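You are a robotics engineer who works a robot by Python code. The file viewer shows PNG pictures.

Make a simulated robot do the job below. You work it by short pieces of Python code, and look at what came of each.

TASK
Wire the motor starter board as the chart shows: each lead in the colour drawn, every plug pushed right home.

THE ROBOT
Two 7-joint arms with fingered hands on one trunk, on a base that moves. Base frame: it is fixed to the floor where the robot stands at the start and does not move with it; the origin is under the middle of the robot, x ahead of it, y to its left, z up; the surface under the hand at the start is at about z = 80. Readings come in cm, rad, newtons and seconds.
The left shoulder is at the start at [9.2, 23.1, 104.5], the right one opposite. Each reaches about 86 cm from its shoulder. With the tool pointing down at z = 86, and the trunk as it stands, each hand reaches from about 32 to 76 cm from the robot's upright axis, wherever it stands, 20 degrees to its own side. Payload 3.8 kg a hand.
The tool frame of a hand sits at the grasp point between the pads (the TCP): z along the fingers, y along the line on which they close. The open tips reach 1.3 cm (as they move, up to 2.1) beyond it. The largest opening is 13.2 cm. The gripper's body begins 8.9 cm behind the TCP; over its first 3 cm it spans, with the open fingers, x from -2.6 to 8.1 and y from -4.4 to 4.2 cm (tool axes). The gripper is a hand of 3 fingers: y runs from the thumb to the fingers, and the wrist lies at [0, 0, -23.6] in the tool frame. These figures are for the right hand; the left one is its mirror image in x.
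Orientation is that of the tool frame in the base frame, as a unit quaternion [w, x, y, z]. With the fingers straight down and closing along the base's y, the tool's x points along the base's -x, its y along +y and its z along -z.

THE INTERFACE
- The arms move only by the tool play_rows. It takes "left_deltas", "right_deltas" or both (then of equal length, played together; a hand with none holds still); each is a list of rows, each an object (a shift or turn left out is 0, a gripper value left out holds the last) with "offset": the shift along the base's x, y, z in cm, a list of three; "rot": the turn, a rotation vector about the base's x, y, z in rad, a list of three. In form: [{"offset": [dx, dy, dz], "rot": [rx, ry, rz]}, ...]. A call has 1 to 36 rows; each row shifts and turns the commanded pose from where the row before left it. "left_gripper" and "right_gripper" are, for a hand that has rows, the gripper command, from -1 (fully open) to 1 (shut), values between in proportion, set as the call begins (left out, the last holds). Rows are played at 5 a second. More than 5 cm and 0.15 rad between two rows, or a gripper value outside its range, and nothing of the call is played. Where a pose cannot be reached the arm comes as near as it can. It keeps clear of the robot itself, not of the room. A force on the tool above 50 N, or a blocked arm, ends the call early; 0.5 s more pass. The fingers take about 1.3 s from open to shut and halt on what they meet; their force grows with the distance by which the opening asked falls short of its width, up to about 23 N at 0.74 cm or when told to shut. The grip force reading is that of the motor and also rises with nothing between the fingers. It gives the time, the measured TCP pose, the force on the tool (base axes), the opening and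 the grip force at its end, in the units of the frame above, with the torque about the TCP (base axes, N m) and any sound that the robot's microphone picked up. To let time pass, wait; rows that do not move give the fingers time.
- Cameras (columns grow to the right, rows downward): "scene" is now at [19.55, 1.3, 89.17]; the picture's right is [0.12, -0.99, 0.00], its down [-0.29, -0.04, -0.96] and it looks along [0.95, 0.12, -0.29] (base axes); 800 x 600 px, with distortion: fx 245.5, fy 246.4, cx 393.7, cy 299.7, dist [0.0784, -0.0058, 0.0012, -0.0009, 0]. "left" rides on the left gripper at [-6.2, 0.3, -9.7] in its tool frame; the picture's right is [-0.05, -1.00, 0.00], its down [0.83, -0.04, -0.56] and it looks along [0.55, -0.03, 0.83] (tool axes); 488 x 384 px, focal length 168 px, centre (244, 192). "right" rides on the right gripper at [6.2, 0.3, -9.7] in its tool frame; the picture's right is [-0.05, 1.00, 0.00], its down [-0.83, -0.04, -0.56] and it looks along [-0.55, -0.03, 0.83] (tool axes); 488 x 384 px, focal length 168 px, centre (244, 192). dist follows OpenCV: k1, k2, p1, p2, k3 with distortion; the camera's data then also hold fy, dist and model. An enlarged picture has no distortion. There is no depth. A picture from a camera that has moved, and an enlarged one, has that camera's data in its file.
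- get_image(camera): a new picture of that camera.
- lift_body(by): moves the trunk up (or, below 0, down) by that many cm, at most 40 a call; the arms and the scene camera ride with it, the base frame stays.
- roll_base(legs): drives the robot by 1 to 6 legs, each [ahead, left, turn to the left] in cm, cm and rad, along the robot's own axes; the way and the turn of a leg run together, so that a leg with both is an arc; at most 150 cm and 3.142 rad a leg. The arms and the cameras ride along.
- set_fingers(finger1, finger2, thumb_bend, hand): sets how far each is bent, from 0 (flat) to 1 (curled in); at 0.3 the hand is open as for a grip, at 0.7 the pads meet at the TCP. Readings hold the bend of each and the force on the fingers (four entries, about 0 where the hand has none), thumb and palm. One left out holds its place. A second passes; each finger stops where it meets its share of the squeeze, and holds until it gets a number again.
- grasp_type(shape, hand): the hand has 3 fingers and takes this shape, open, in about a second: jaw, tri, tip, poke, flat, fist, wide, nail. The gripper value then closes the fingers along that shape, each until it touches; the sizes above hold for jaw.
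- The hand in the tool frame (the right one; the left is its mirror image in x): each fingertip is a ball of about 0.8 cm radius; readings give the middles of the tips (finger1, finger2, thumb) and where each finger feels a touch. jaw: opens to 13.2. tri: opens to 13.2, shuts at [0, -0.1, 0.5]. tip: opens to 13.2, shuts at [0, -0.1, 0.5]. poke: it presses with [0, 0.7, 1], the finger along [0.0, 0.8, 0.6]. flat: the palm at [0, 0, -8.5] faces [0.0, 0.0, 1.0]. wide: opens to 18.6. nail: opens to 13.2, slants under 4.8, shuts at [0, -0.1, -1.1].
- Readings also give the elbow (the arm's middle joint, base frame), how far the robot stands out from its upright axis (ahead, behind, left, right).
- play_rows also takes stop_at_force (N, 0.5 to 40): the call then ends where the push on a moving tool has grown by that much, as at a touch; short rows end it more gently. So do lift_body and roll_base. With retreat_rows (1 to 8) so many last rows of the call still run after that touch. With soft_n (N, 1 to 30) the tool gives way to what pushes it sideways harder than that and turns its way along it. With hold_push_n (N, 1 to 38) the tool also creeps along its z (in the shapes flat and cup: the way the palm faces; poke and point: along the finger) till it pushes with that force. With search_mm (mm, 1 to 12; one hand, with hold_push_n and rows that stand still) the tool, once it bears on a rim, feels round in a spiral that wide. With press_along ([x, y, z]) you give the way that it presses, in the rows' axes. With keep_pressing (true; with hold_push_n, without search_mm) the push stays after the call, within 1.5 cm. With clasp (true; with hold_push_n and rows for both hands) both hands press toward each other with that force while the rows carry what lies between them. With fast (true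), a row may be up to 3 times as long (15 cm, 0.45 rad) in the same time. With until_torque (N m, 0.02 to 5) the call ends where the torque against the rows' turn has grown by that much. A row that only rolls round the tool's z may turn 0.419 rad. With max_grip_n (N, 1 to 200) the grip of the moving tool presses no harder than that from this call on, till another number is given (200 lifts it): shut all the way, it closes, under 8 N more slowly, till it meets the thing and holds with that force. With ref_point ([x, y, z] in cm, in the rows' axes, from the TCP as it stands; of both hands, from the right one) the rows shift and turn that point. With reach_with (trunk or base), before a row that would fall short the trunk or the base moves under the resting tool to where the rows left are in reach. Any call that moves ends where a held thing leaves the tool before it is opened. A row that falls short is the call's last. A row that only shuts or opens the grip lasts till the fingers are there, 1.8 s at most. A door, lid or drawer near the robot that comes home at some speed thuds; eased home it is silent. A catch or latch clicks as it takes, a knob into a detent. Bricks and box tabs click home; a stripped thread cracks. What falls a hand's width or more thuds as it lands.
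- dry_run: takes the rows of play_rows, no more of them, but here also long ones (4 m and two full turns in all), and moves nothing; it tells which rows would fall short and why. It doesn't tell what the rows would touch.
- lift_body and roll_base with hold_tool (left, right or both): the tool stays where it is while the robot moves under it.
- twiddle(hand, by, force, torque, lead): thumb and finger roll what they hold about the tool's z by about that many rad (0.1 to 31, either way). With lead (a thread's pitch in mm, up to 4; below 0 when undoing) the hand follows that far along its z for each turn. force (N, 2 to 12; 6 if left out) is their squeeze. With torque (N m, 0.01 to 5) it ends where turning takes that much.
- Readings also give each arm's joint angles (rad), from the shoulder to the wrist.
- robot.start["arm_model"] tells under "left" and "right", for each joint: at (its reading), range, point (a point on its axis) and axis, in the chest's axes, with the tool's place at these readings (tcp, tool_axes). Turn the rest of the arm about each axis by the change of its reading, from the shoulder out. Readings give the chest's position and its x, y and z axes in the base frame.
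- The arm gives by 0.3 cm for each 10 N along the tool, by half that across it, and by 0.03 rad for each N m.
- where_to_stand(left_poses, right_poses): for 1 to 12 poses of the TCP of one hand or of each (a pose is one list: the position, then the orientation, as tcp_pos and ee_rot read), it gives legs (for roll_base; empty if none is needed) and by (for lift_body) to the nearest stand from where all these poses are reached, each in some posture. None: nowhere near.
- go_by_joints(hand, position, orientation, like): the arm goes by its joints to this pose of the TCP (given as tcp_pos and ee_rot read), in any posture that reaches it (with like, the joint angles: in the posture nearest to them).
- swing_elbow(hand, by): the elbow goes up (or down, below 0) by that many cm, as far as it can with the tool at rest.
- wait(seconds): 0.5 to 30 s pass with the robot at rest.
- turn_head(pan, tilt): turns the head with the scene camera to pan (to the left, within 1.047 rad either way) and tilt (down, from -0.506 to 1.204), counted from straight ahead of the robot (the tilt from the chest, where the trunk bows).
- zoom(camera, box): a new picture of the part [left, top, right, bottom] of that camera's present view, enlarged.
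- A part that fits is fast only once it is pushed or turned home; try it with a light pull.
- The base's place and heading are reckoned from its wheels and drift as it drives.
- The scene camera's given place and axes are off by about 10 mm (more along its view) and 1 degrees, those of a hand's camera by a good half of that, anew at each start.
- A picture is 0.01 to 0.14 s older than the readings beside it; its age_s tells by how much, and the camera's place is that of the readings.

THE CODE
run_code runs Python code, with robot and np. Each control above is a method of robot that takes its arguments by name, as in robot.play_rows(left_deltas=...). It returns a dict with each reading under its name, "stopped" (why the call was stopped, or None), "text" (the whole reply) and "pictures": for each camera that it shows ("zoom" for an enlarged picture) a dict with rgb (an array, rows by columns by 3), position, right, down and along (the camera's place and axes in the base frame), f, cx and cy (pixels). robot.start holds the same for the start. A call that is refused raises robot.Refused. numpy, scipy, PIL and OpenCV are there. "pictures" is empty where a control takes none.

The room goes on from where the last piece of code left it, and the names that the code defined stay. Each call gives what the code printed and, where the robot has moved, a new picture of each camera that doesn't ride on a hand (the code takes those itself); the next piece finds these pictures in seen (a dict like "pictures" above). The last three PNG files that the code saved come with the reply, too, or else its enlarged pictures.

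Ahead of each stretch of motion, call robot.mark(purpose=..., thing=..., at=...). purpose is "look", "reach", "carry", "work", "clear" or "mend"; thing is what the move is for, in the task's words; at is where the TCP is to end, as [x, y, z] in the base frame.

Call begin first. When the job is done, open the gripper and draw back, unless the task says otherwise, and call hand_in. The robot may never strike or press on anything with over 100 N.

Request:
begin()

```text
The code runs in /workdir/runs/start0.
clock: 0.0
left_tcp_pos: [43.57, 24.26, 113.89]
left_ee_rot: [0.0, 0.0, 1.0, -0.001]
left_ft_force: [-0.3, -0.2, -0.5]
left_torque: [0.01, 0.0, 0.01]
left_gripper_width: 13.18
left_finger_force: 0.0
left_shape: jaw
left_bend: [0.3, 0.3, 0.3]
left_finger forces: [0.0, 0.1, 0.1, 0.0, 0.1, 0.0]
left_fingertips: [[-1.23, 7.42, 0.51], [1.15, 7.39, 0.52], [0.03, -7.48, 0.42]]
left_joint angles: [2.889, 1.372, -1.606, 1.593, -0.916, 2.011, -0.649]
left_elbow: [25.51, 43.78, 123.25]
right_tcp_pos: [36.48, -7.19, 104.7]
right_ee_rot: [0.0, 0.0, 1.0, 0.0]
right_ft_force: [0.3, -0.1, 0.4]
right_torque: [-0.01, 0.03, -0.04]
right_gripper_width: 13.19
right_finger_force: 0.0
right_shape: jaw
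right_bend: [0.3, 0.3, 0.3]
right_finger forces: [0.0, 0.1, 0.0, 0.0, 0.0, 0.0]
right_fingertips: [[1.23, 7.48, 0.46], [-1.18, 7.43, 0.47], [0.0, -7.52, 0.41]]
right_joint angles: [2.3, 0.913, -0.82, 1.946, 2.114, -2.011, 0.176]
right_elbow: [38.36, -33.44, 114.29]
trunk travel left (down, up): [-32.5, 15.7]
robot x, y, heading: [-0.2, -0.08, 0.002]
stands out: [52.2, 28.3, 50.8, 40.4]
chest position: [5.17, -0.08, 102.48]
chest axes: [[0.8578, 0.0, -0.514], [0.0, 1.0, 0.0], [0.514, 0.0, 0.8578]]
head pan, tilt: [0.122, 0.298]
at 0 s; pictures: scene
```

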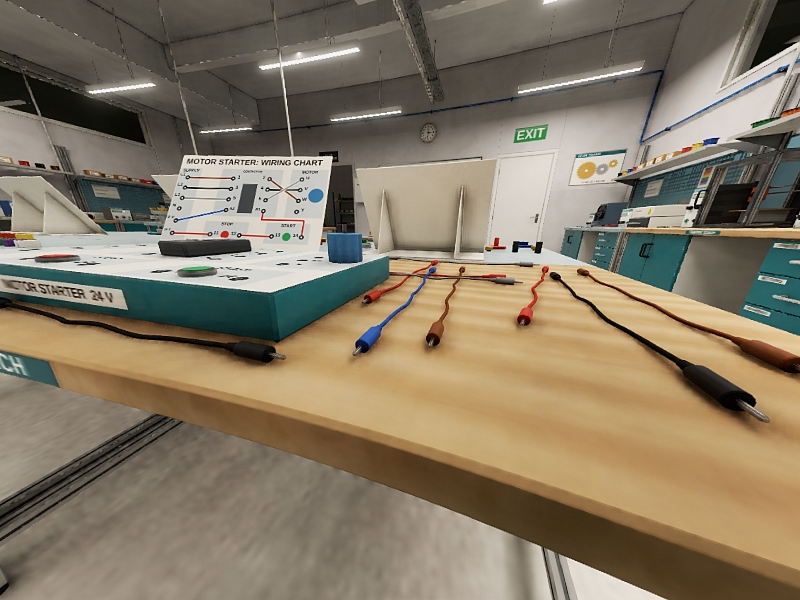

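```python
import numpy as np, cv2, json
from PIL import Image
def save(p,name):
    Image.fromarray(np.asarray(p['rgb']).astype(np.uint8)).save(name)
print(robot.start.keys())
print(robot.start['arm_model'])
z=robot.zoom(camera='scene',box=[150,140,350,270]); p=z['pictures']['zoom']; save(p,'chart.png')
print({k:v for k,v in p.items() if k!='rgb'}, p['rgb'].shape)
l=robot.get_image(camera='left')['pictures']['left']; save(l,'l.png')
r=robot.get_image(camera='right')['pictures']['right']; save(r,'r.png')
print({k:v for k,v in l.items() if k!='rgb'})
print({k:v for k,v in r.items() if k!='rgb'})
print({k:v for k,v in robot.start['pictures']['scene'].items() if k!='rgb'})
```

```text
dict_keys(['stopped', 'text', 'clock', 'left_tcp_pos', 'left_ee_rot', 'left_ft_force', 'left_torque', 'left_gripper_width', 'left_finger_force', 'left_shape', 'left_bend', 'left_finger forces', 'left_fingertips', 'left_joint angles', 'left_elbow', 'right_tcp_pos', 'right_ee_rot', 'right_ft_force', 'right_torque', 'right_gripper_width', 'right_finger_force', 'right_shape', 'right_bend', 'right_finger forces', 'right_fingertips', 'right_joint angles', 'right_elbow', 'trunk travel left (down, up)', 'robot x, y, heading', 'stands out', 'chest position', 'chest axes', 'head pan, tilt', 'pictures', 'arm_model'])
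{'left': {'at': [2.88922, 1.37235, -1.60623, 1.59279, -0.91647, 2.00992, -0.64909], 'range': [[-1.15192, 2.96706], [-0.40143, 2.56563], [-2.56563, 2.56563], [0.03491, 2.51327], [-2.86234, 2.86234], [-2.00713, 2.00713], [-3.00197, 3.00197]], 'point': [[2.0, 17.39, 0.0], [2.51, 23.1, 3.84], [3.66, 29.9, 10.62], [7.11, 43.66, 28.42], [9.87, 38.83, 36.7], [14.94, 24.26, 49.79], [17.77, 24.25, 45.07]], 'axis': [[0.0, -0.9553, -0.2955], [-0.9683, -0.0738, 0.2386], [-0.1194, -0.7023, -0.7018], [0.9599, 0.0989, -0.2622], [-0.2509, 0.7203, -0.6467], [0.6833, 0.605, 0.4087], [-0.5139, 0.0009, 0.8578]], 'slides': [False, False, False, False, False, False, False], 'tcp': [27.09, 24.23, 29.51], 'tool_axes': [[-0.8578, -0.0007, -0.5139], [-0.0001, 1.0, -0.0011], [0.5139, -0.0009, -0.8578]]}, 'right': {'at': [2.30087, 0.91211, -0.82048, 1.94587, 2.11412, -2.0101, 0.17698], 'range': [[-1.15192, 2.96706], [-0.40143, 2.56563], [-2.56563, 2.56563], [0.03491, 2.51327], [-2.86234, 2.86234], [-2.00713, 2.00713], [-3.00197, 3.00197]], 'point': [[2.0, -17.39, 0.0], [3.52, -23.29, 3.25], [9.42, -27.04, 9.93], [22.76, -33.4, 27.24], [20.9, -25.11, 32.46], [13.71, -7.08, 38.19], [16.54, -7.08, 33.47]], 'axis': [[0.0, -0.9553, 0.2955], [0.667, -0.2202, -0.7118], [0.6098, -0.3876, 0.6913], [-0.7798, -0.4494, 0.4359], [-0.3553, 0.8909, 0.2829], [0.8444, 0.176, 0.506], [0.514, 0.0001, -0.8578]], 'slides': [False, False, False, False, False, False, False], 'tcp': [25.86, -7.08, 17.91], 'tool_axes': [[-0.8578, 0.0, -0.514], [0.0, 1.0, 0.0001], [0.514, 0.0001, -0.8578]]}}
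{'position': array([19.55,  1.3 , 89.17]), 'right': array([ 0.1211, -0.9926,  0.    ]), 'down': array([-0.2914, -0.0355, -0.956 ]), 'along': array([ 0.9489,  0.1157, -0.2935]), 'f': 1055.0, 'cx': 981.6, 'cy': 692.7, 'age_s': 0.019} (602, 800, 3)
{'position': array([ 49.87,  24.63, 123.65]), 'right': array([ 0.0541, -0.9985,  0.0024]), 'down': array([-0.8299, -0.0436,  0.5562]), 'along': array([-0.5552, -0.032 , -0.831 ]), 'f': 167.5, 'cx': 244.0, 'cy': 192.0, 'age_s': 0.018}
{'position': array([ 30.33,  -6.72, 114.48]), 'right': array([5.230e-02, 9.986e-01, 9.000e-04]), 'down': array([ 0.8306, -0.044 ,  0.555 ]), 'along': array([ 0.5543, -0.0283, -0.8319]), 'f': 167.5, 'cx': 244.0, 'cy': 192.0, 'age_s': 0.036}
{'position': array([19.55,  1.3 , 89.17]), 'right': array([ 0.1211, -0.9926,  0.    ]), 'down': array([-0.2914, -0.0355, -0.956 ]), 'along': array([ 0.9489,  0.1157, -0.2935]), 'f': 245.5, 'cx': 393.7, 'cy': 299.7, 'fy': 246.4, 'dist': array([ 0.0784, -0.0058,  0.0012, -0.0009,  0.    ]), 'model': 'radial', 'age_s': 0.019}
at 0 s; pictures: chart.png, l.png, r.png
```

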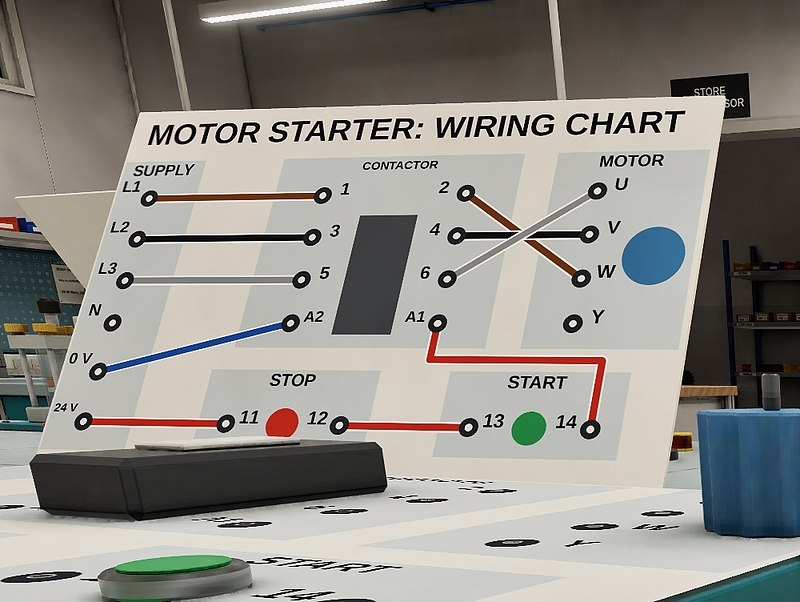

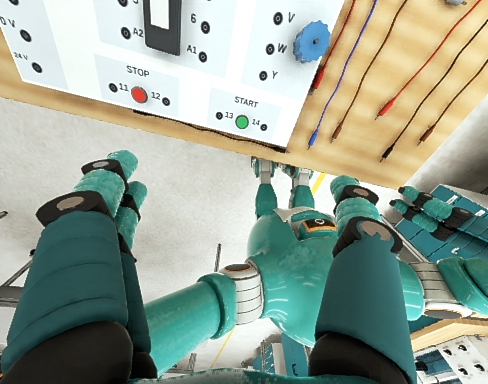

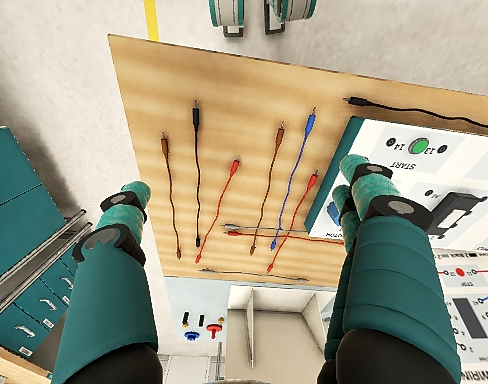

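```python
z=robot.zoom(camera='right',box=[130,80,350,300]); p=z['pictures']['zoom']; save(p,'a.png'); print(p['rgb'].shape)
z=robot.zoom(camera='left',box=[0,0,244,170]); p=z['pictures']['zoom']; save(p,'b.png')
z=robot.zoom(camera='left',box=[200,0,488,190]); p=z['pictures']['zoom']; save(p,'c.png')
print(z['text'])
```

```text
(384, 488, 3)
1.69 times; it has an f, cx and cy of its own
at 0 s; pictures: a.png, b.png, c.png
```

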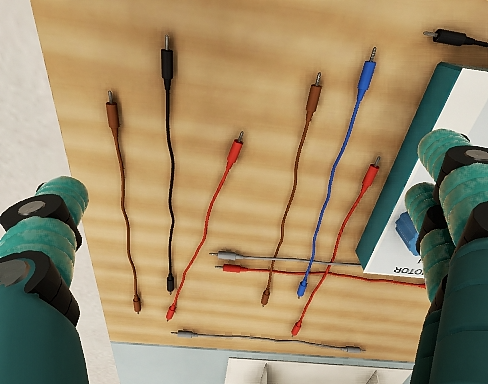

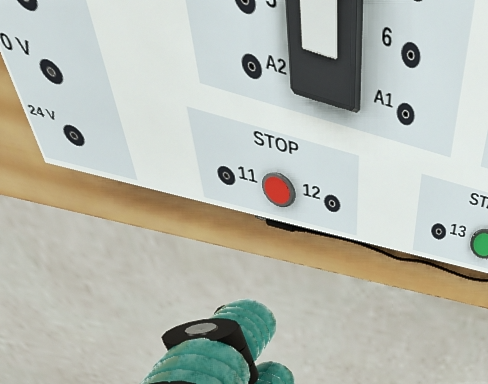

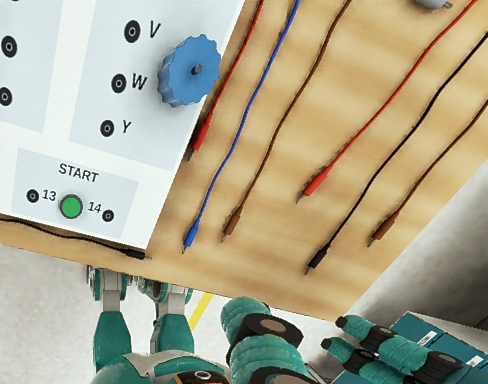

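```python
from scipy.spatial.transform import Rotation as Rot
from scipy.optimize import least_squares
def camR(p): return np.array([p['right'],p['down'],p['along']],float)
def proj(p,P):
    P=np.atleast_2d(np.asarray(P,float)); q=(P-p['position'])@camR(p).T
    x=q[:,0]/q[:,2]; y=q[:,1]/q[:,2]
    if 'dist' in p and p['dist'] is not None:
        k1,k2,p1,p2,k3=p['dist']; r2=x*x+y*y; s=1+k1*r2+k2*r2*r2+k3*r2**3
        x,y=x*s+2*p1*x*y+p2*(r2+2*x*x), y*s+p1*(r2+2*y*y)+2*p2*x*y
    uv=np.stack([p['f']*x+p['cx'],p.get('fy',p['f'])*y+p['cy']],1)
    uv[q[:,2]<=0]=-1e4
    return uv
def ray(p,uv):
    x=(uv[0]-p['cx'])/p['f']; y=(uv[1]-p['cy'])/p.get('fy',p['f'])
    if 'dist' in p and p['dist'] is not None:
        K=np.array([[p['f'],0,p['cx']],[0,p['fy'],p['cy']],[0,0,1.]])
        x,y=cv2.undistortPointsIter(np.array([[uv]],float),K,np.array(p['dist'],float),None,None,(3,50,1e-9))[0,0]
    d=np.array([x,y,1.])@camR(p); return d/np.linalg.norm(d)
def onz(p,uv,z):
    d=ray(p,uv); o=np.array(p['position'],float); return o+d*(z-o[2])/d[2]
def tri(obs):
    A=np.zeros((3,3));b=np.zeros(3)
    for p,uv in obs:
        d=ray(p,uv); M=np.eye(3)-np.outer(d,d); A+=M; b+=M@np.array(p['position'],float)
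    P=np.linalg.solve(A,b)
    return P,[round(float(np.linalg.norm(np.cross(P-p['position'],ray(p,uv)))),2) for p,uv in obs]
def ortho(p,z,xr,yr,s=10,grid=5):
    xs=np.arange(xr[1],xr[0],-1/s); ys=np.arange(yr[1],yr[0],-1/s)
    X,Y=np.meshgrid(xs,ys,indexing='ij')
    uv=proj(p,np.stack([X.ravel(),Y.ravel(),np.full(X.size,z)],1)).astype(np.float32)
    im=cv2.remap(np.asarray(p['rgb']).astype(np.uint8),uv[:,0].reshape(X.shape),uv[:,1].reshape(X.shape),cv2.INTER_CUBIC)
    im=np.ascontiguousarray(im)
    if grid:
        ov=im.copy()
        for x in np.arange(np.ceil(xr[0]/grid)*grid,xr[1],grid):
            r=int(round((xr[1]-x)*s)); cv2.line(ov,(0,r),(im.shape[1],r),(0,255,255),1); cv2.putText(im,'%g'%x,(2,r-2),0,0.4,(255,0,255),1);cv2.putText(ov,'%g'%x,(2,r-2),0,0.4,(255,0,255),1)
        for y in np.arange(np.ceil(yr[0]/grid)*grid,yr[1],grid):
            c=int(round((yr[1]-y)*s)); cv2.line(ov,(c,0),(c,im.shape[0]),(0,255,255),1); cv2.putText(im,'%g'%y,(c+2,12),0,0.4,(255,0,255),1);cv2.putText(ov,'%g'%y,(c+2,12),0,0.4,(255,0,255),1)
        im=cv2.addWeighted(im,0.75,ov,0.25,0)
    return im
S0=robot.start['pictures']['scene']; L0=l; R0=r
print('start btn',tri([(S0,(197,269)),(L0,(242,122)),(R0,(419,146))]))
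print('s14',tri([(S0,(238,278)),(L0,(263.5,127)),(R0,(391,142))]))
print('corner',tri([(S0,(273,293)),(L0,(286.5,147)),(R0,(364,120))]))
print('blue tip',tri([(S0,(354,354)),(L0,(309,150)),(R0,(315,107))]))
print('black tip',tri([(S0,(767,420)),(L0,(381,162)),(R0,(196.5,99))]))
Image.fromarray(ortho(R0,80.5,(20,90),(-35,55),12)).save('a.png')
Image.fromarray(ortho(L0,84.5,(20,90),(-35,55),12)).save('b.png')
```

```text
start btn (array([42.21480329, 24.35278833, 84.57670481]), [0.48, 0.21, 0.34])
s14 (array([41.30692778, 19.46173267, 84.00906851]), [0.4, 0.2, 0.25])
corner (array([37.07898164, 13.32909997, 83.9225711 ]), [0.34, 0.24, 0.11])
blue tip (array([35.17697832,  6.1909152 , 80.04088928]), [0.07, 0.06, 0.05])
black tip (array([ 32.7402964 , -15.33885877,  79.67579864]), [0.09, 0.12, 0.14])
at 0 s; pictures: a.png, b.png
```

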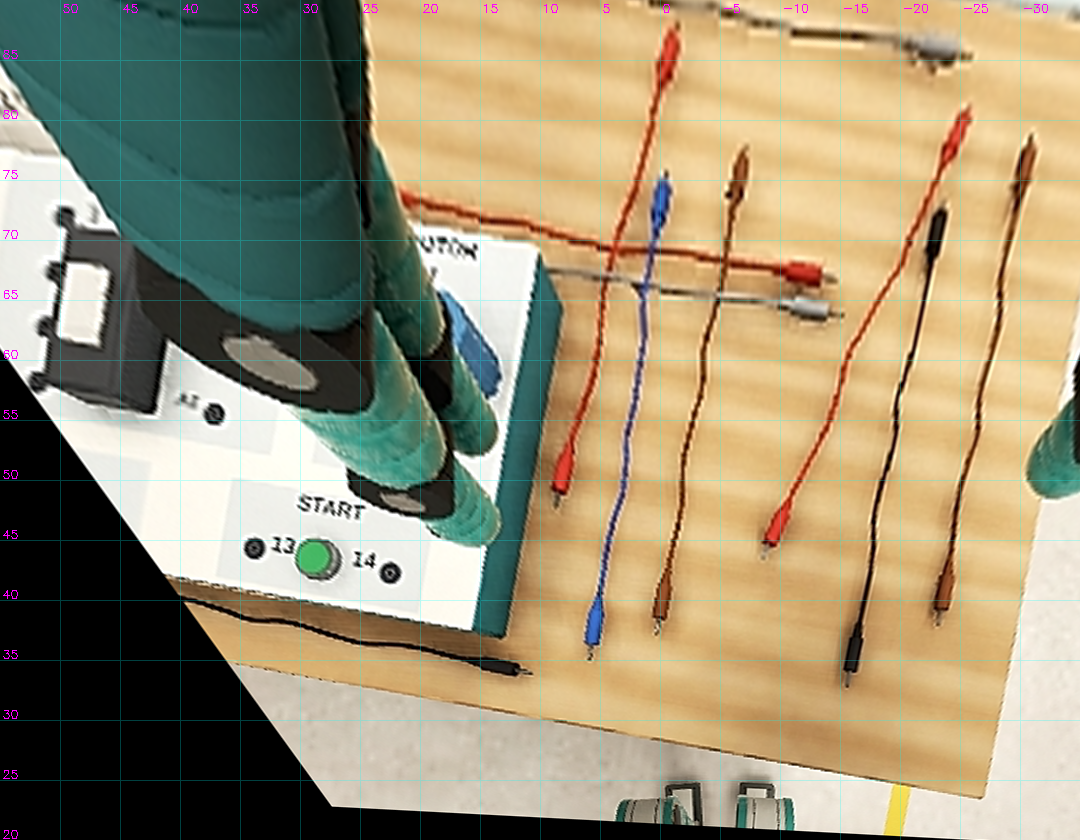

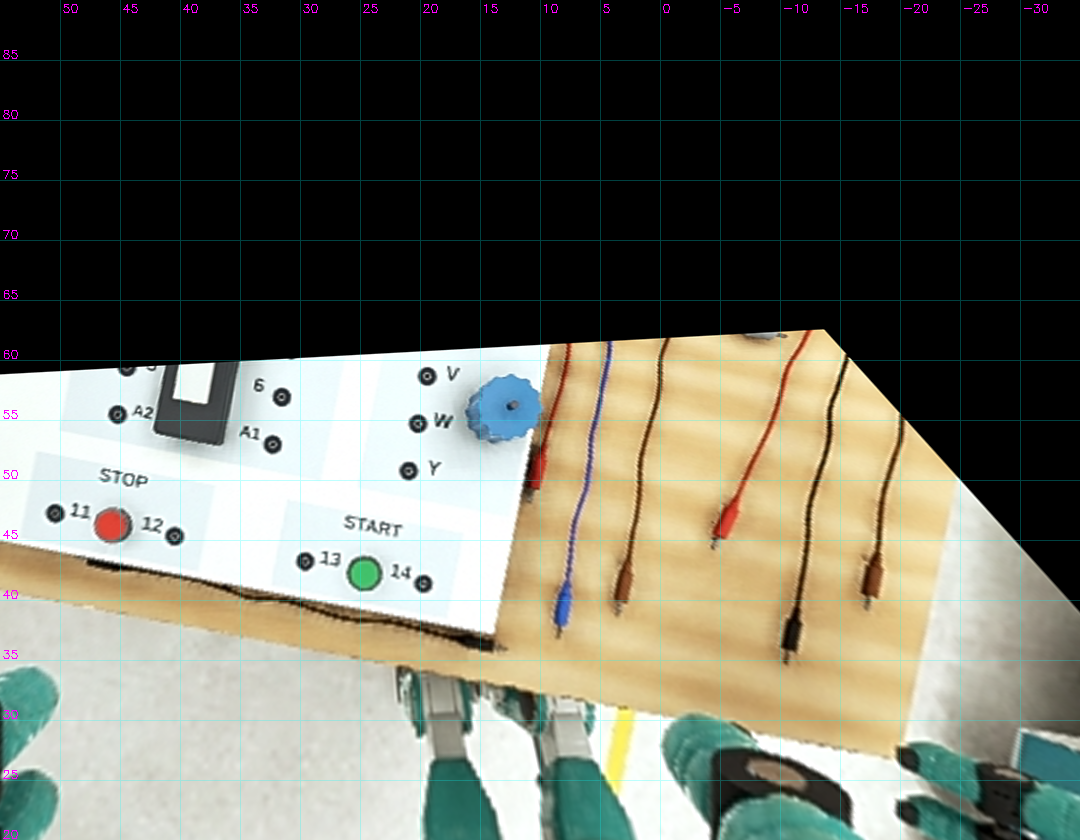

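```python
import time
Z1=robot.zoom(camera='scene',box=[660,335,800,440])['pictures']['zoom']; save(Z1,'a.png')
Z2=robot.zoom(camera='scene',box=[190,295,330,400])['pictures']['zoom']; save(Z2,'b.png')
Z3=robot.zoom(camera='scene',box=[330,235,550,400])['pictures']['zoom']; save(Z3,'c.png')
for Z in (Z1,Z2,Z3): print({k:v for k,v in Z.items() if k!='rgb'})
```

```text
{'position': array([19.55,  1.3 , 89.17]), 'right': array([ 0.1211, -0.9926,  0.    ]), 'down': array([-0.2914, -0.0355, -0.956 ]), 'along': array([ 0.9489,  0.1157, -0.2935]), 'f': 1512.4, 'cx': -1454.3, 'cy': -187.0, 'age_s': 0.019}
{'position': array([19.55,  1.3 , 89.17]), 'right': array([ 0.1211, -0.9926,  0.    ]), 'down': array([-0.2914, -0.0355, -0.956 ]), 'along': array([ 0.9489,  0.1157, -0.2935]), 'f': 1438.0, 'cx': 1151.7, 'cy': 27.3, 'age_s': 0.019}
{'position': array([19.55,  1.3 , 89.17]), 'right': array([ 0.1211, -0.9926,  0.    ]), 'down': array([-0.2914, -0.0355, -0.956 ]), 'along': array([ 0.9489,  0.1157, -0.2935]), 'f': 909.8, 'cx': 235.5, 'cy': 237.2, 'age_s': 0.019}
at 0 s; pictures: a.png, b.png, c.png
```

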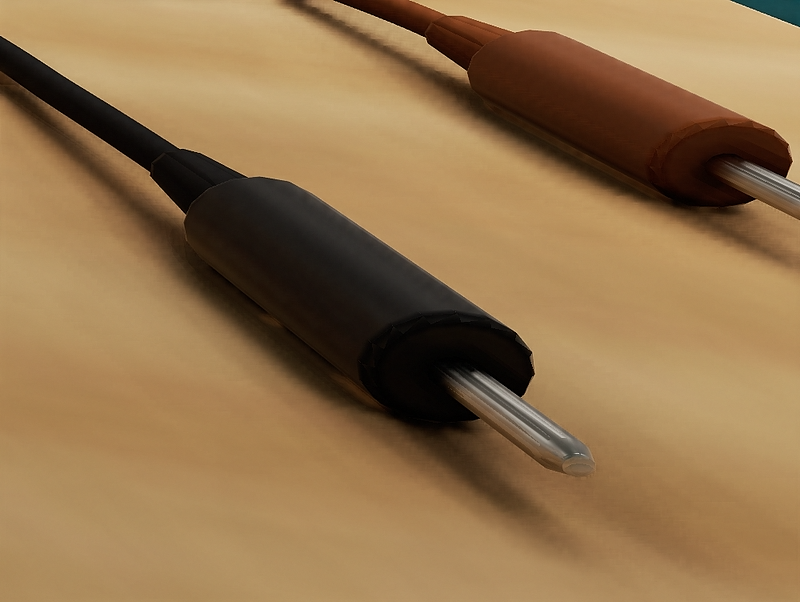

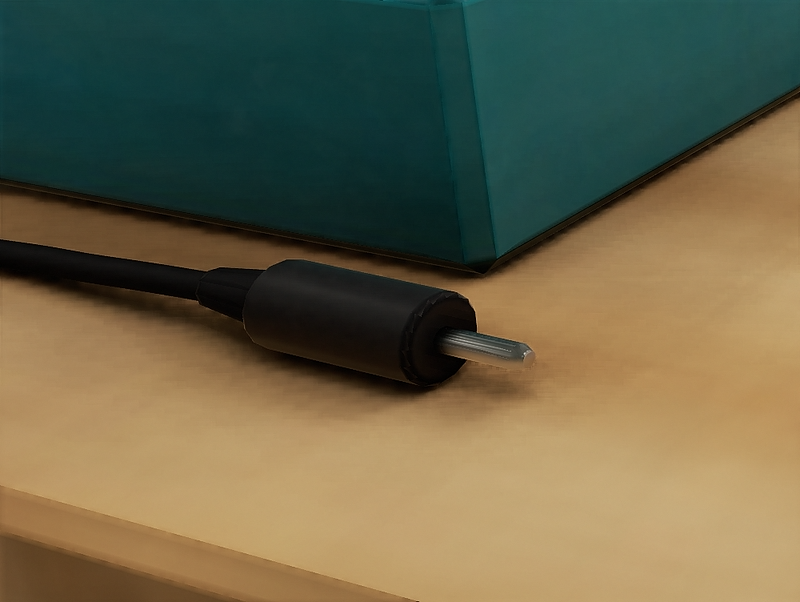

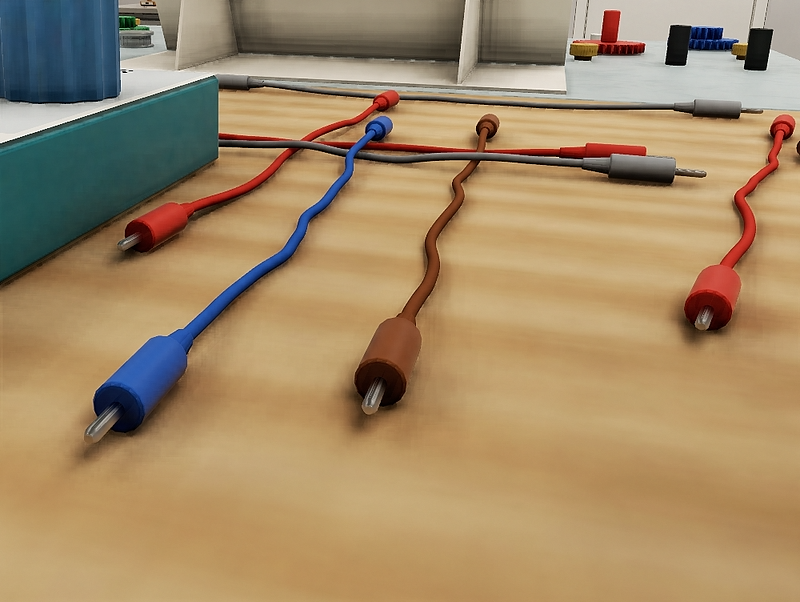

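```python
robot.mark(purpose='look',thing='motor starter board and leads',at=[36.5,-7.2,104.7])
o=robot.lift_body(by=15,hold_tool='both'); print(o['text'])
o=robot.turn_head(pan=0.3,tilt=0.55); print(o['text'])
```

```text
clock: 2.9
left_tcp_pos: [43.58, 24.15, 113.65]
left_ee_rot: [-0.001, 0.0, 1.0, 0.0]
left_ft_force: [-0.2, -0.6, 0.3]
left_torque: [-0.01, -0.01, 0.0]
left_gripper_width: 13.18
left_finger_force: 0.1
left_shape: jaw
left_bend: [0.3, 0.3, 0.3]
left_finger forces: [0.0, 0.0, 0.1, 0.1, 0.0, 0.0]
left_fingertips: [[-1.23, 7.42, 0.51], [1.15, 7.39, 0.52], [0.03, -7.48, 0.42]]
left_joint angles: [2.299, 1.295, -1.847, 1.758, -1.018, 1.515, -0.768]
left_elbow: [20.89, 43.79, 137.27]
right_tcp_pos: [36.48, -7.06, 104.29]
right_ee_rot: [-0.002, 0.0, 1.0, 0.0]
right_ft_force: [-0.3, -0.3, 0.4]
right_torque: [0.01, 0.0, -0.02]
right_gripper_width: 13.19
right_finger_force: 0.0
right_shape: jaw
right_bend: [0.3, 0.3, 0.3]
right_finger forces: [0.0, 0.0, 0.1, 0.0, 0.1, 0.0]
right_fingertips: [[1.23, 7.48, 0.46], [-1.18, 7.43, 0.47], [0.0, -7.52, 0.41]]
right_joint angles: [1.688, 0.857, -1.098, 2.009, 1.766, -1.698, -0.037]
right_elbow: [32.72, -36.67, 123.41]
trunk travel left (down, up): [-47.5, 0.7]
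robot x, y, heading: [-0.2, -0.08, 0.002]
stands out: [52.3, 28.0, 51.8, 42.6]
chest position: [-1.14, -0.06, 117.86]
chest axes: [[0.9879, 0.0, -0.1548], [0.0, 1.0, 0.0], [0.1548, 0.0, 0.9879]]
head pan, tilt: [0.122, 0.298]
clock: 4.1
left_tcp_pos: [43.55, 24.2, 113.83]
left_ee_rot: [0.0, 0.0, 1.0, -0.001]
left_ft_force: [0.1, 0.8, -0.1]
left_torque: [-0.01, -0.04, -0.02]
left_gripper_width: 13.18
left_finger_force: 0.1
left_shape: jaw
left_bend: [0.3, 0.3, 0.3]
left_finger forces: [0.1, 0.0, 0.0, 0.0, 0.0, 0.0]
left_fingertips: [[-1.23, 7.42, 0.51], [1.15, 7.39, 0.52], [0.03, -7.48, 0.42]]
left_joint angles: [2.3, 1.297, -1.845, 1.759, -1.018, 1.517, -0.766]
left_elbow: [20.89, 43.79, 137.27]
right_tcp_pos: [36.47, -7.03, 104.47]
right_ee_rot: [-0.001, 0.0, 1.0, 0.0]
right_ft_force: [-0.3, -0.9, 0.4]
right_torque: [-0.01, 0.03, 0.02]
right_gripper_width: 13.19
right_finger_force: 0.0
right_shape: jaw
right_bend: [0.3, 0.3, 0.3]
right_finger forces: [0.1, 0.0, 0.0, 0.1, 0.0, 0.0]
right_fingertips: [[1.23, 7.48, 0.46], [-1.18, 7.43, 0.47], [0.0, -7.52, 0.41]]
right_joint angles: [1.691, 0.857, -1.096, 2.011, 1.768, -1.698, -0.035]
right_elbow: [32.4, -36.27, 123.66]
trunk travel left (down, up): [-47.5, 0.7]
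robot x, y, heading: [-0.2, -0.08, 0.002]
stands out: [52.3, 28.0, 51.8, 42.6]
chest position: [-1.14, -0.06, 117.86]
chest axes: [[0.988, 0.0, -0.1547], [0.0, 1.0, 0.0], [0.1547, 0.0, 0.988]]
head pan, tilt: [0.302, 0.552]
at 4 s; pictures: scene
```

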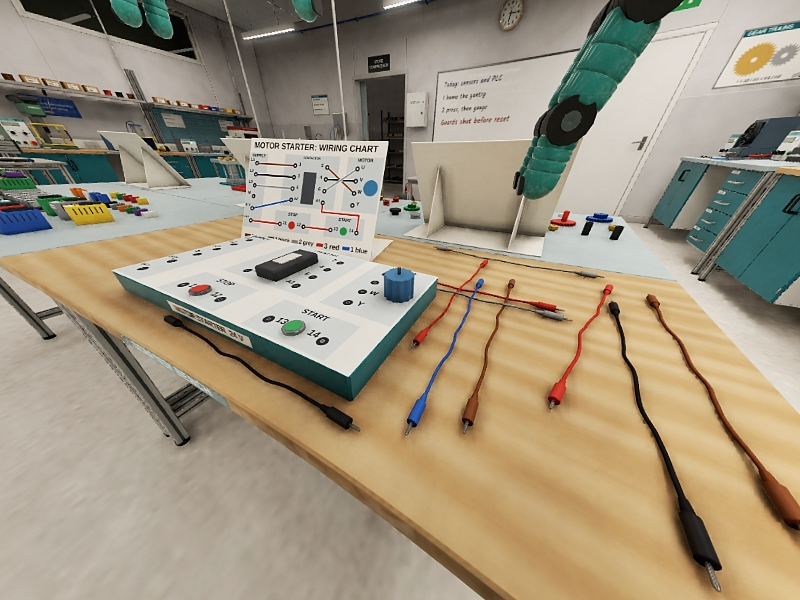

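```python
S1=seen['scene']; print({k:v for k,v in S1.items() if k!='rgb'})
Z4=robot.zoom(camera='scene',box=[230,130,410,265])['pictures']['zoom']; save(Z4,'a.png')
Z5=robot.zoom(camera='scene',box=[100,200,450,420])['pictures']['zoom']; save(Z5,'b.png')
Image.fromarray(ortho(S1,80.0,(20,110),(-35,90),9)).save('c.png')
```

```text
{'position': array([ 20.61,   3.04, 104.88]), 'right': array([ 0.297 , -0.9549,  0.    ]), 'down': array([-0.5001, -0.1556, -0.8519]), 'along': array([ 0.8134,  0.253 , -0.5238]), 'f': 245.5, 'cx': 393.7, 'cy': 299.7, 'fy': 246.4, 'dist': array([ 0.0784, -0.0058,  0.0012, -0.0009,  0.    ]), 'model': 'radial', 'age_s': 0.042}
at 4 s; pictures: a.png, b.png, c.png
```

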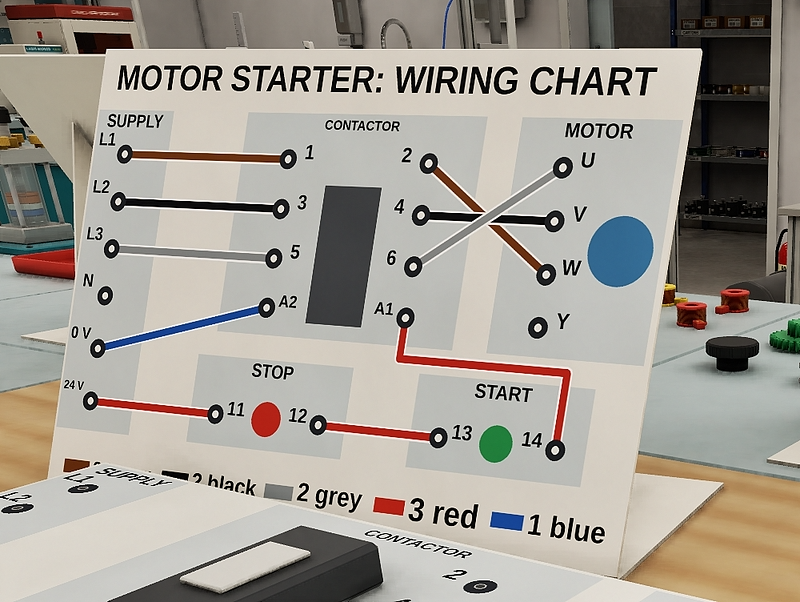

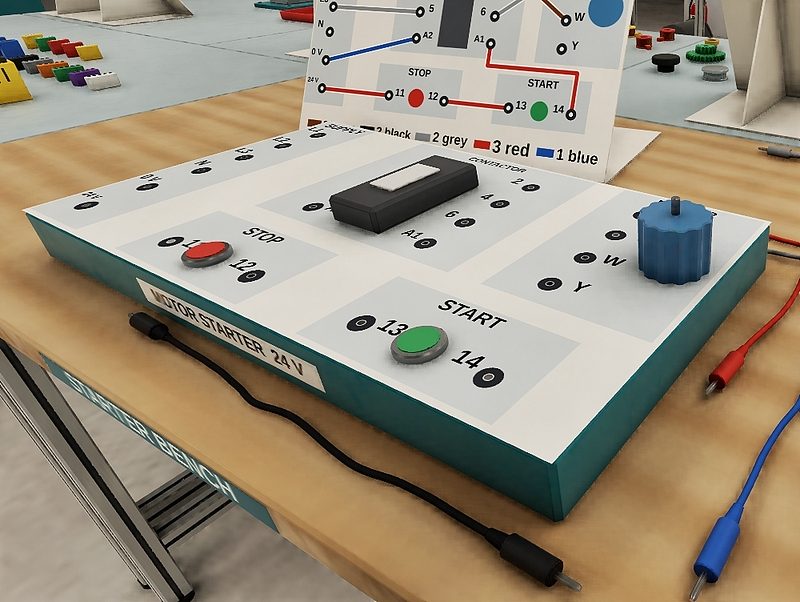

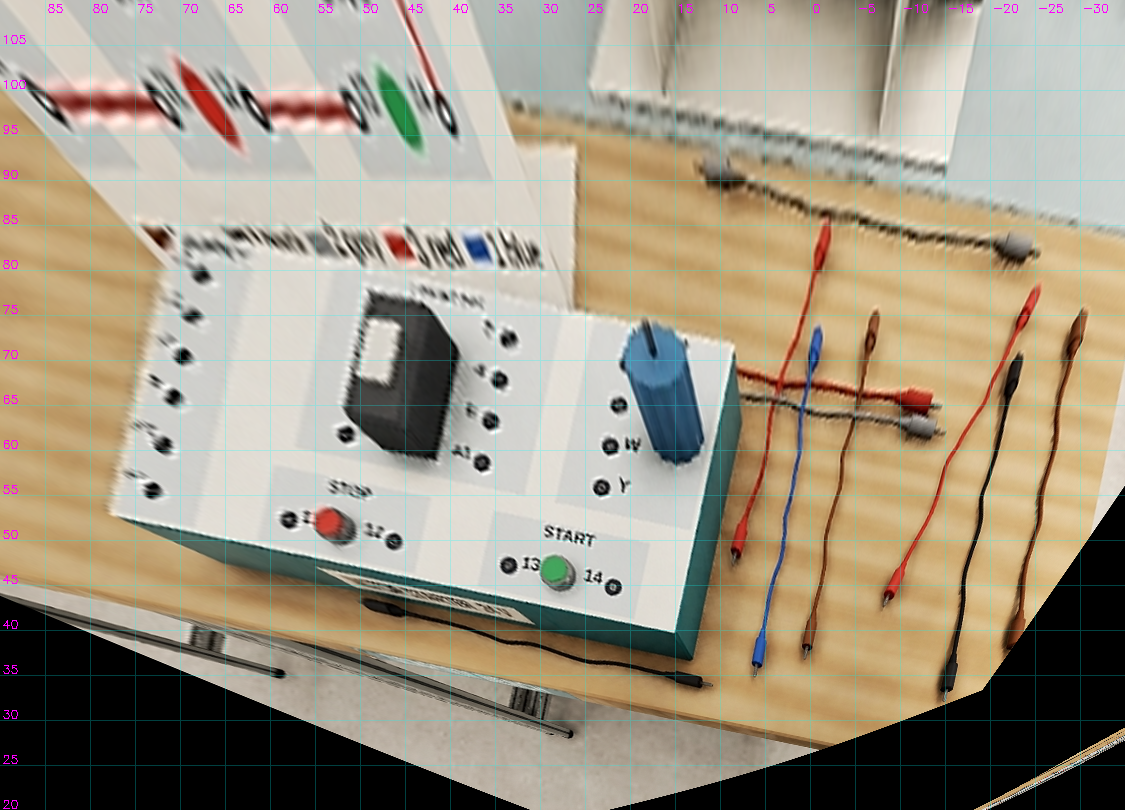

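```python
robot.mark(purpose='reach',thing='first lead: shape the hand for a plug',at=[36.5,-7.0,104.5])
o=robot.grasp_type(shape='tip',hand='right'); print(o['text'])
r=robot.get_image(camera='right')['pictures']['right']; save(r,'r.png')
```

```text
clock: 5.0
left_tcp_pos: [43.54, 24.21, 113.86]
left_ee_rot: [0.0, 0.0, 1.0, -0.001]
left_ft_force: [0.4, 0.6, 0.7]
left_torque: [-0.02, -0.02, -0.01]
left_gripper_width: 13.18
left_finger_force: 0.1
left_shape: jaw
left_bend: [0.3, 0.3, 0.3]
left_finger forces: [0.0, 0.0, 0.1, 0.0, 0.0, 0.0]
left_fingertips: [[-1.23, 7.42, 0.51], [1.15, 7.39, 0.52], [0.03, -7.48, 0.42]]
left_joint angles: [2.302, 1.297, -1.845, 1.759, -1.018, 1.517, -0.766]
left_elbow: [21.06, 43.93, 137.34]
right_tcp_pos: [36.46, -7.03, 104.49]
right_ee_rot: [0.0, 0.0, 1.0, 0.0]
right_ft_force: [0.1, 0.0, -0.6]
right_torque: [-0.04, 0.03, 0.0]
right_gripper_width: 13.19
right_finger_force: 0.2
right_shape: tip
right_bend: [0.3, 0.3, 0.3]
right_finger forces: [0.0, 0.0, 0.0, 0.1, 0.0, 0.1]
right_fingertips: [[1.23, 7.48, 0.46], [-1.18, 7.43, 0.47], [0.0, -7.52, 0.41]]
right_joint angles: [1.691, 0.857, -1.096, 2.011, 1.768, -1.7, -0.035]
right_elbow: [32.4, -36.27, 123.66]
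trunk travel left (down, up): [-47.5, 0.7]
robot x, y, heading: [-0.2, -0.08, 0.002]
stands out: [52.3, 28.0, 51.8, 42.6]
chest position: [-1.14, -0.06, 117.86]
chest axes: [[0.988, 0.0, -0.1547], [0.0, 1.0, 0.0], [0.1547, 0.0, 0.988]]
head pan, tilt: [0.302, 0.552]
at 5 s; pictures: scene, r.png
```

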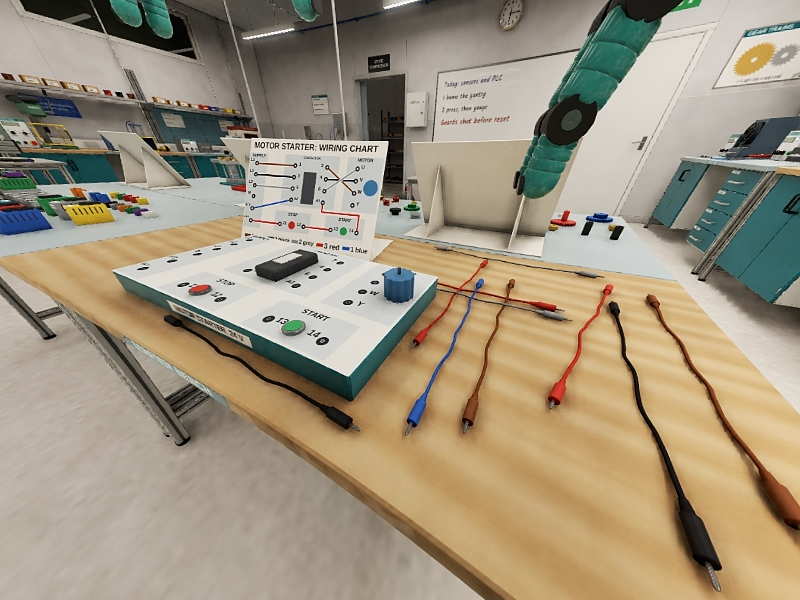

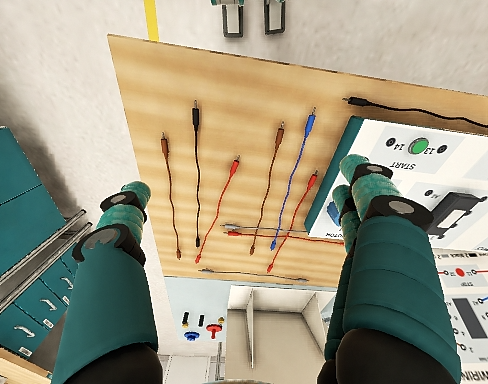

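```python
def show(o,h,extra=()):
    print('t',o['clock'],'stopped',o['stopped'])
    for k in ('tcp_pos','ee_rot','ft_force','torque','gripper_width','finger_force','bend','finger forces','fingertips','joint angles','elbow')+tuple(extra):
        print(' ',h,k,np.round(o[h+'_'+k],3).tolist())
o=robot.play_rows(right_deltas=[{}],right_gripper=0.6); show(o,'right')
print([k for k in o.keys()]); print(o['pictures'].keys())
r=robot.get_image(camera='right')['pictures']['right']; save(r,'r.png')
```

```text
t 7.5 stopped None
  right tcp_pos [36.46, -7.03, 104.51]
  right ee_rot [0.0, 0.0, 1.0, 0.0]
  right ft_force [-0.3, 0.5, -0.3]
  right torque [-0.02, -0.01, -0.02]
  right gripper_width 2.55
  right finger_force 0.0
  right bend [0.62, 0.62, 0.62]
  right finger forces [0.0, 0.1, 0.0, 0.0, 0.1, 0.0]
  right fingertips [[1.17, 2.16, 0.55], [-1.2, 2.11, 0.41], [0.03, -2.26, 0.4]]
  right joint angles [1.691, 0.857, -1.094, 2.011, 1.768, -1.7, -0.035]
  right elbow [32.4, -36.27, 123.66]
['stopped', 'text', 'clock', 'left_tcp_pos', 'left_ee_rot', 'left_ft_force', 'left_mean force', 'left_torque', 'left_gripper_width', 'left_finger_force', 'left_shape', 'left_bend', 'left_finger forces', 'left_fingertips', 'left_joint angles', 'left_elbow', 'right_tcp_pos', 'right_ee_rot', 'right_ft_force', 'right_mean force', 'right_torque', 'right_gripper_width', 'right_finger_force', 'right_shape', 'right_bend', 'right_finger forces', 'right_fingertips', 'right_joint angles', 'right_elbow', "right joints allow a turn about the tool's z of", 'trunk travel left (down, up)', 'robot x, y, heading', 'stands out', 'chest position', 'chest axes', 'head pan, tilt', 'pictures']
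dict_keys([])
at 8 s; pictures: scene, r.png
```

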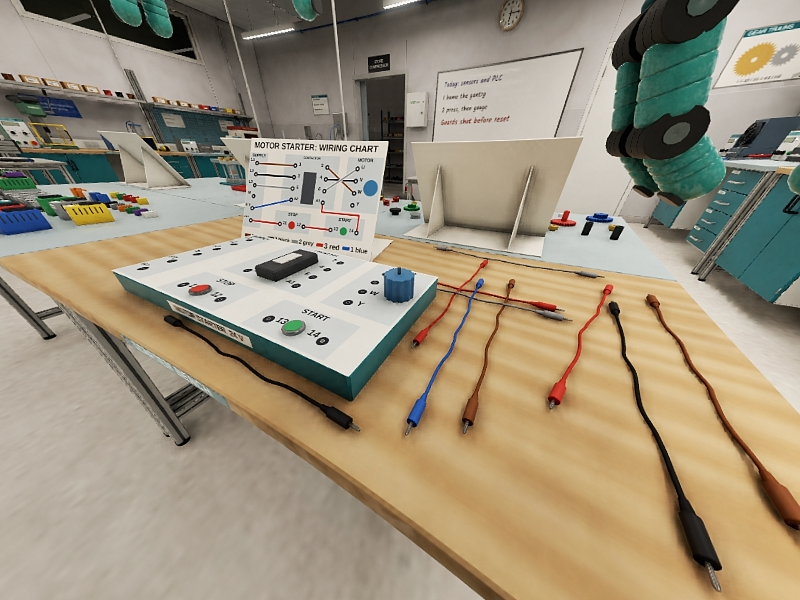

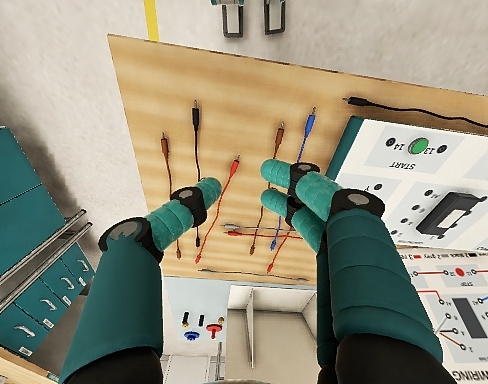

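```python
S2=seen['scene']
Z6=robot.zoom(camera='scene',box=[540,0,800,230])['pictures']['zoom']; save(Z6,'a.png')
Z7=robot.zoom(camera='right',box=[150,120,350,280])['pictures']['zoom']; save(Z7,'b.png')
def pose(o,h):
    q=o[h+'_ee_rot']; return np.array(o[h+'_tcp_pos'],float), Rot.from_quat([q[1],q[2],q[3],q[0]]).as_matrix()
P,R=pose(o,'right'); R1=r
for t in o['right_fingertips']: print(proj(Z7,P+R@np.array(t)),proj(Z6,P+R@np.array(t)))
def ontool(p,uv,P,R,ax,val):
    d=R.T@ray(p,uv); c=R.T@(np.array(p['position'])-P); return c+d*(val-c[ax])/d[ax]
for n,uv,x in [('f1 dip',(305,169),2.1),('f1 pip',(357,201),2.3),('th dip',(186,195),0.9),('th pip',(125,233),1.1)]:
    print(n,ontool(R1,uv,P,R,0,x))
print(o['text'])
```

```text
[[301.76791198 109.03492109]] [[554.71315223 417.87134678]]
[[297.29101061 180.14667271]] [[477.0413701  397.49565629]]
[[153.21305663 153.09310034]] [[892.08503944 407.58725472]]
f1 dip [ 2.1         3.33896186 -2.04261983]
f1 pip [ 2.3         4.22361826 -5.1618376 ]
th dip [ 0.9        -3.20162234 -2.19961359]
th pip [ 1.1        -4.8661242  -5.13508814]
clock: 7.5
left_tcp_pos: [43.54, 24.21, 113.88]
left_ee_rot: [0.0, 0.0, 1.0, -0.001]
left_ft_force: [-0.4, -0.5, 0.4]
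left_mean force: [0.03, 0.03, 0.01]
left_torque: [-0.02, -0.03, 0.02]
left_gripper_width: 13.18
left_finger_force: 0.0
left_shape: jaw
left_bend: [0.3, 0.3, 0.3]
left_finger forces: [0.0, 0.1, 0.0, 0.0, 0.0, 0.0]
left_fingertips: [[-1.23, 7.42, 0.51], [1.15, 7.39, 0.52], [0.03, -7.48, 0.42]]
left_joint angles: [2.302, 1.297, -1.845, 1.759, -1.018, 1.517, -0.766]
left_elbow: [21.13, 43.71, 137.75]
right_tcp_pos: [36.46, -7.03, 104.51]
right_ee_rot: [0.0, 0.0, 1.0, 0.0]
right_ft_force: [-0.3, 0.5, -0.3]
right_mean force: [-0.06, 0.06, -0.17]
right_torque: [-0.02, -0.01, -0.02]
right_gripper_width: 2.55
right_finger_force: 0.0
right_shape: tip
right_bend: [0.62, 0.62, 0.62]
right_finger forces: [0.0, 0.1, 0.0, 0.0, 0.1, 0.0]
right_fingertips: [[1.17, 2.16, 0.55], [-1.2, 2.11, 0.41], [0.03, -2.26, 0.4]]
right_joint angles: [1.691, 0.857, -1.094, 2.011, 1.768, -1.7, -0.035]
right_elbow: [32.4, -36.27, 123.66]
right joints allow a turn about the tool's z of: [3.142, -2.967]
trunk travel left (down, up): [-47.5, 0.7]
robot x, y, heading: [-0.2, -0.08, 0.002]
stands out: [52.2, 28.0, 51.8, 42.6]
chest position: [-1.14, -0.06, 117.86]
chest axes: [[0.988, 0.0, -0.1547], [0.0, 1.0, 0.0], [0.1547, 0.0, 0.988]]
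head pan, tilt: [0.302, 0.552]
at 8 s; pictures: a.png, b.png
```

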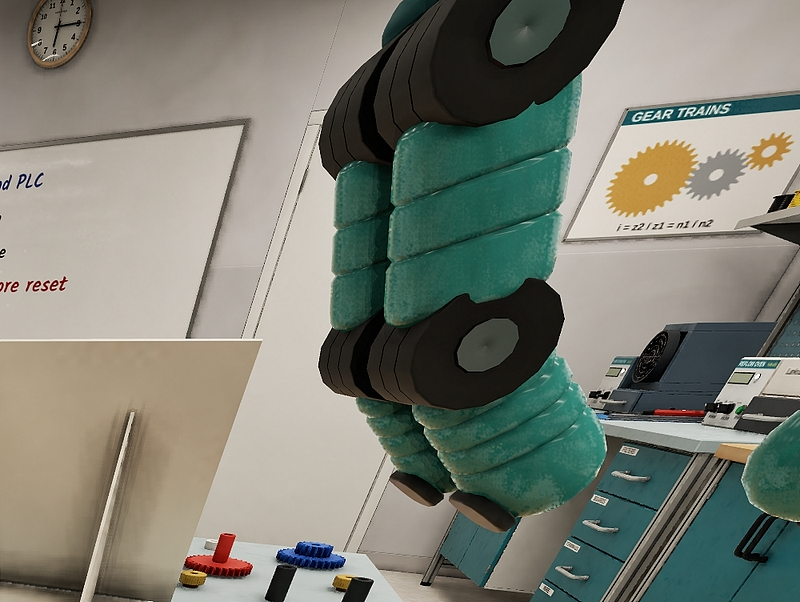

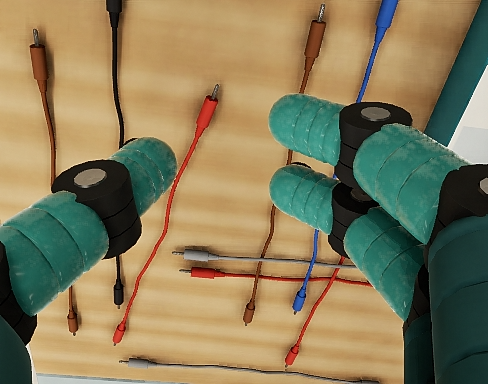

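```python
L1=robot.get_image(camera='left')['pictures']['left']; save(L1,'l.png')
Z8=robot.zoom(camera='scene',box=[425,265,525,335])['pictures']['zoom']; save(Z8,'a.png')
Z9=robot.zoom(camera='right',box=[215,205,315,280])['pictures']['zoom']; save(Z9,'b.png')
try:
    import mujoco; print('has mujoco')
except Exception as e: print(e)
import os; print(os.cpu_count())
```

```text
has mujoco
2
at 8 s; pictures: l.png, a.png, b.png
```

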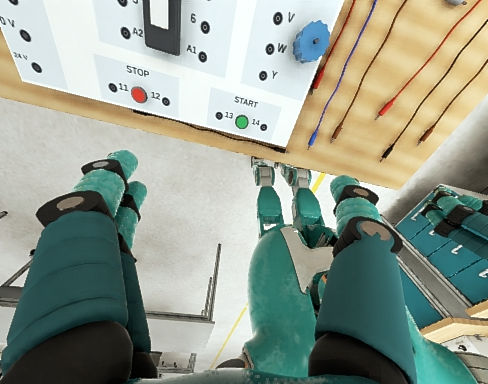

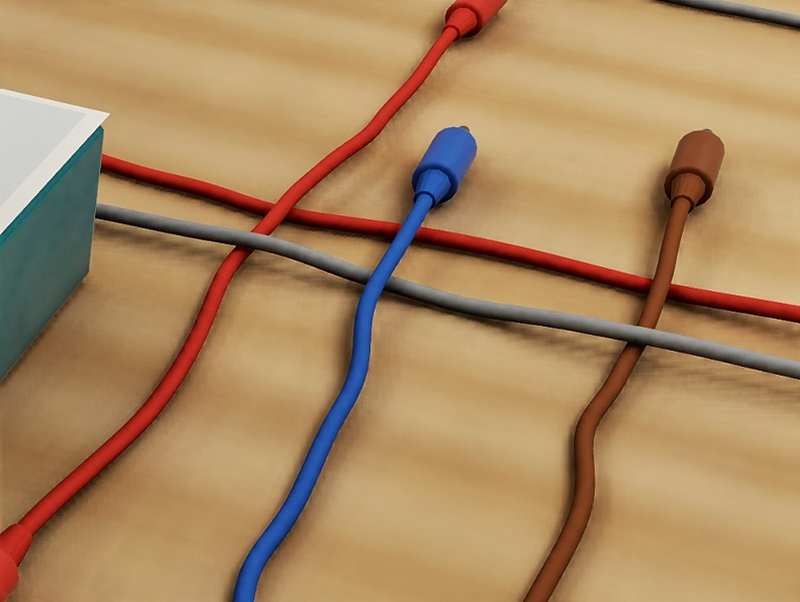

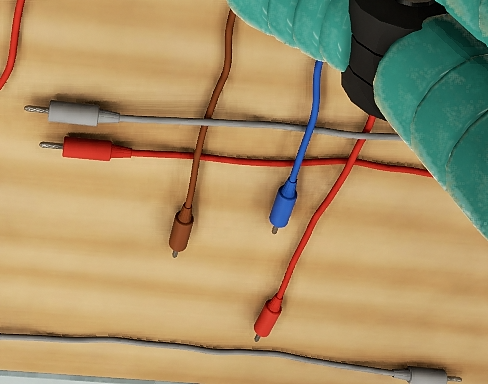

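```python
def zoomat(cam,p,P,half=None):
    # p: current full picture of that camera (for its pose); 6x zoom round the world point P
    W,H=(800,600) if cam=='scene' else (488,384)
    u,v=proj(p,P)[0]
    hw=W/12 if half is None else half; hh=hw*H/W
    u=np.clip(u,hw,W-hw); v=np.clip(v,hh,H-hh)
    return robot.zoom(camera=cam,box=[float(u-hw),float(v-hh),float(u+hw),float(v+hh)])['pictures']['zoom']
t=time.time()
Za=zoomat('scene',S2,[41.3,19.5,84]); save(Za,'a.png')
Zb=zoomat('left',L1,[41.3,19.5,84]); save(Zb,'b.png')
print(time.time()-t, {k:v for k,v in Zb.items() if k!='rgb'})
Zc=zoomat('scene',S2,[62,24,84]); save(Zc,'c.png')
```

```text
3.2307958602905273 {'position': array([ 49.88,  24.6 , 123.63]), 'right': array([ 0.0541, -0.9985,  0.0024]), 'down': array([-0.8299, -0.0436,  0.5563]), 'along': array([-0.5553, -0.032 , -0.831 ]), 'f': 1005.1, 'cx': 123.7, 'cy': 582.0, 'age_s': 0.017}
at 8 s; pictures: a.png, b.png, c.png
```

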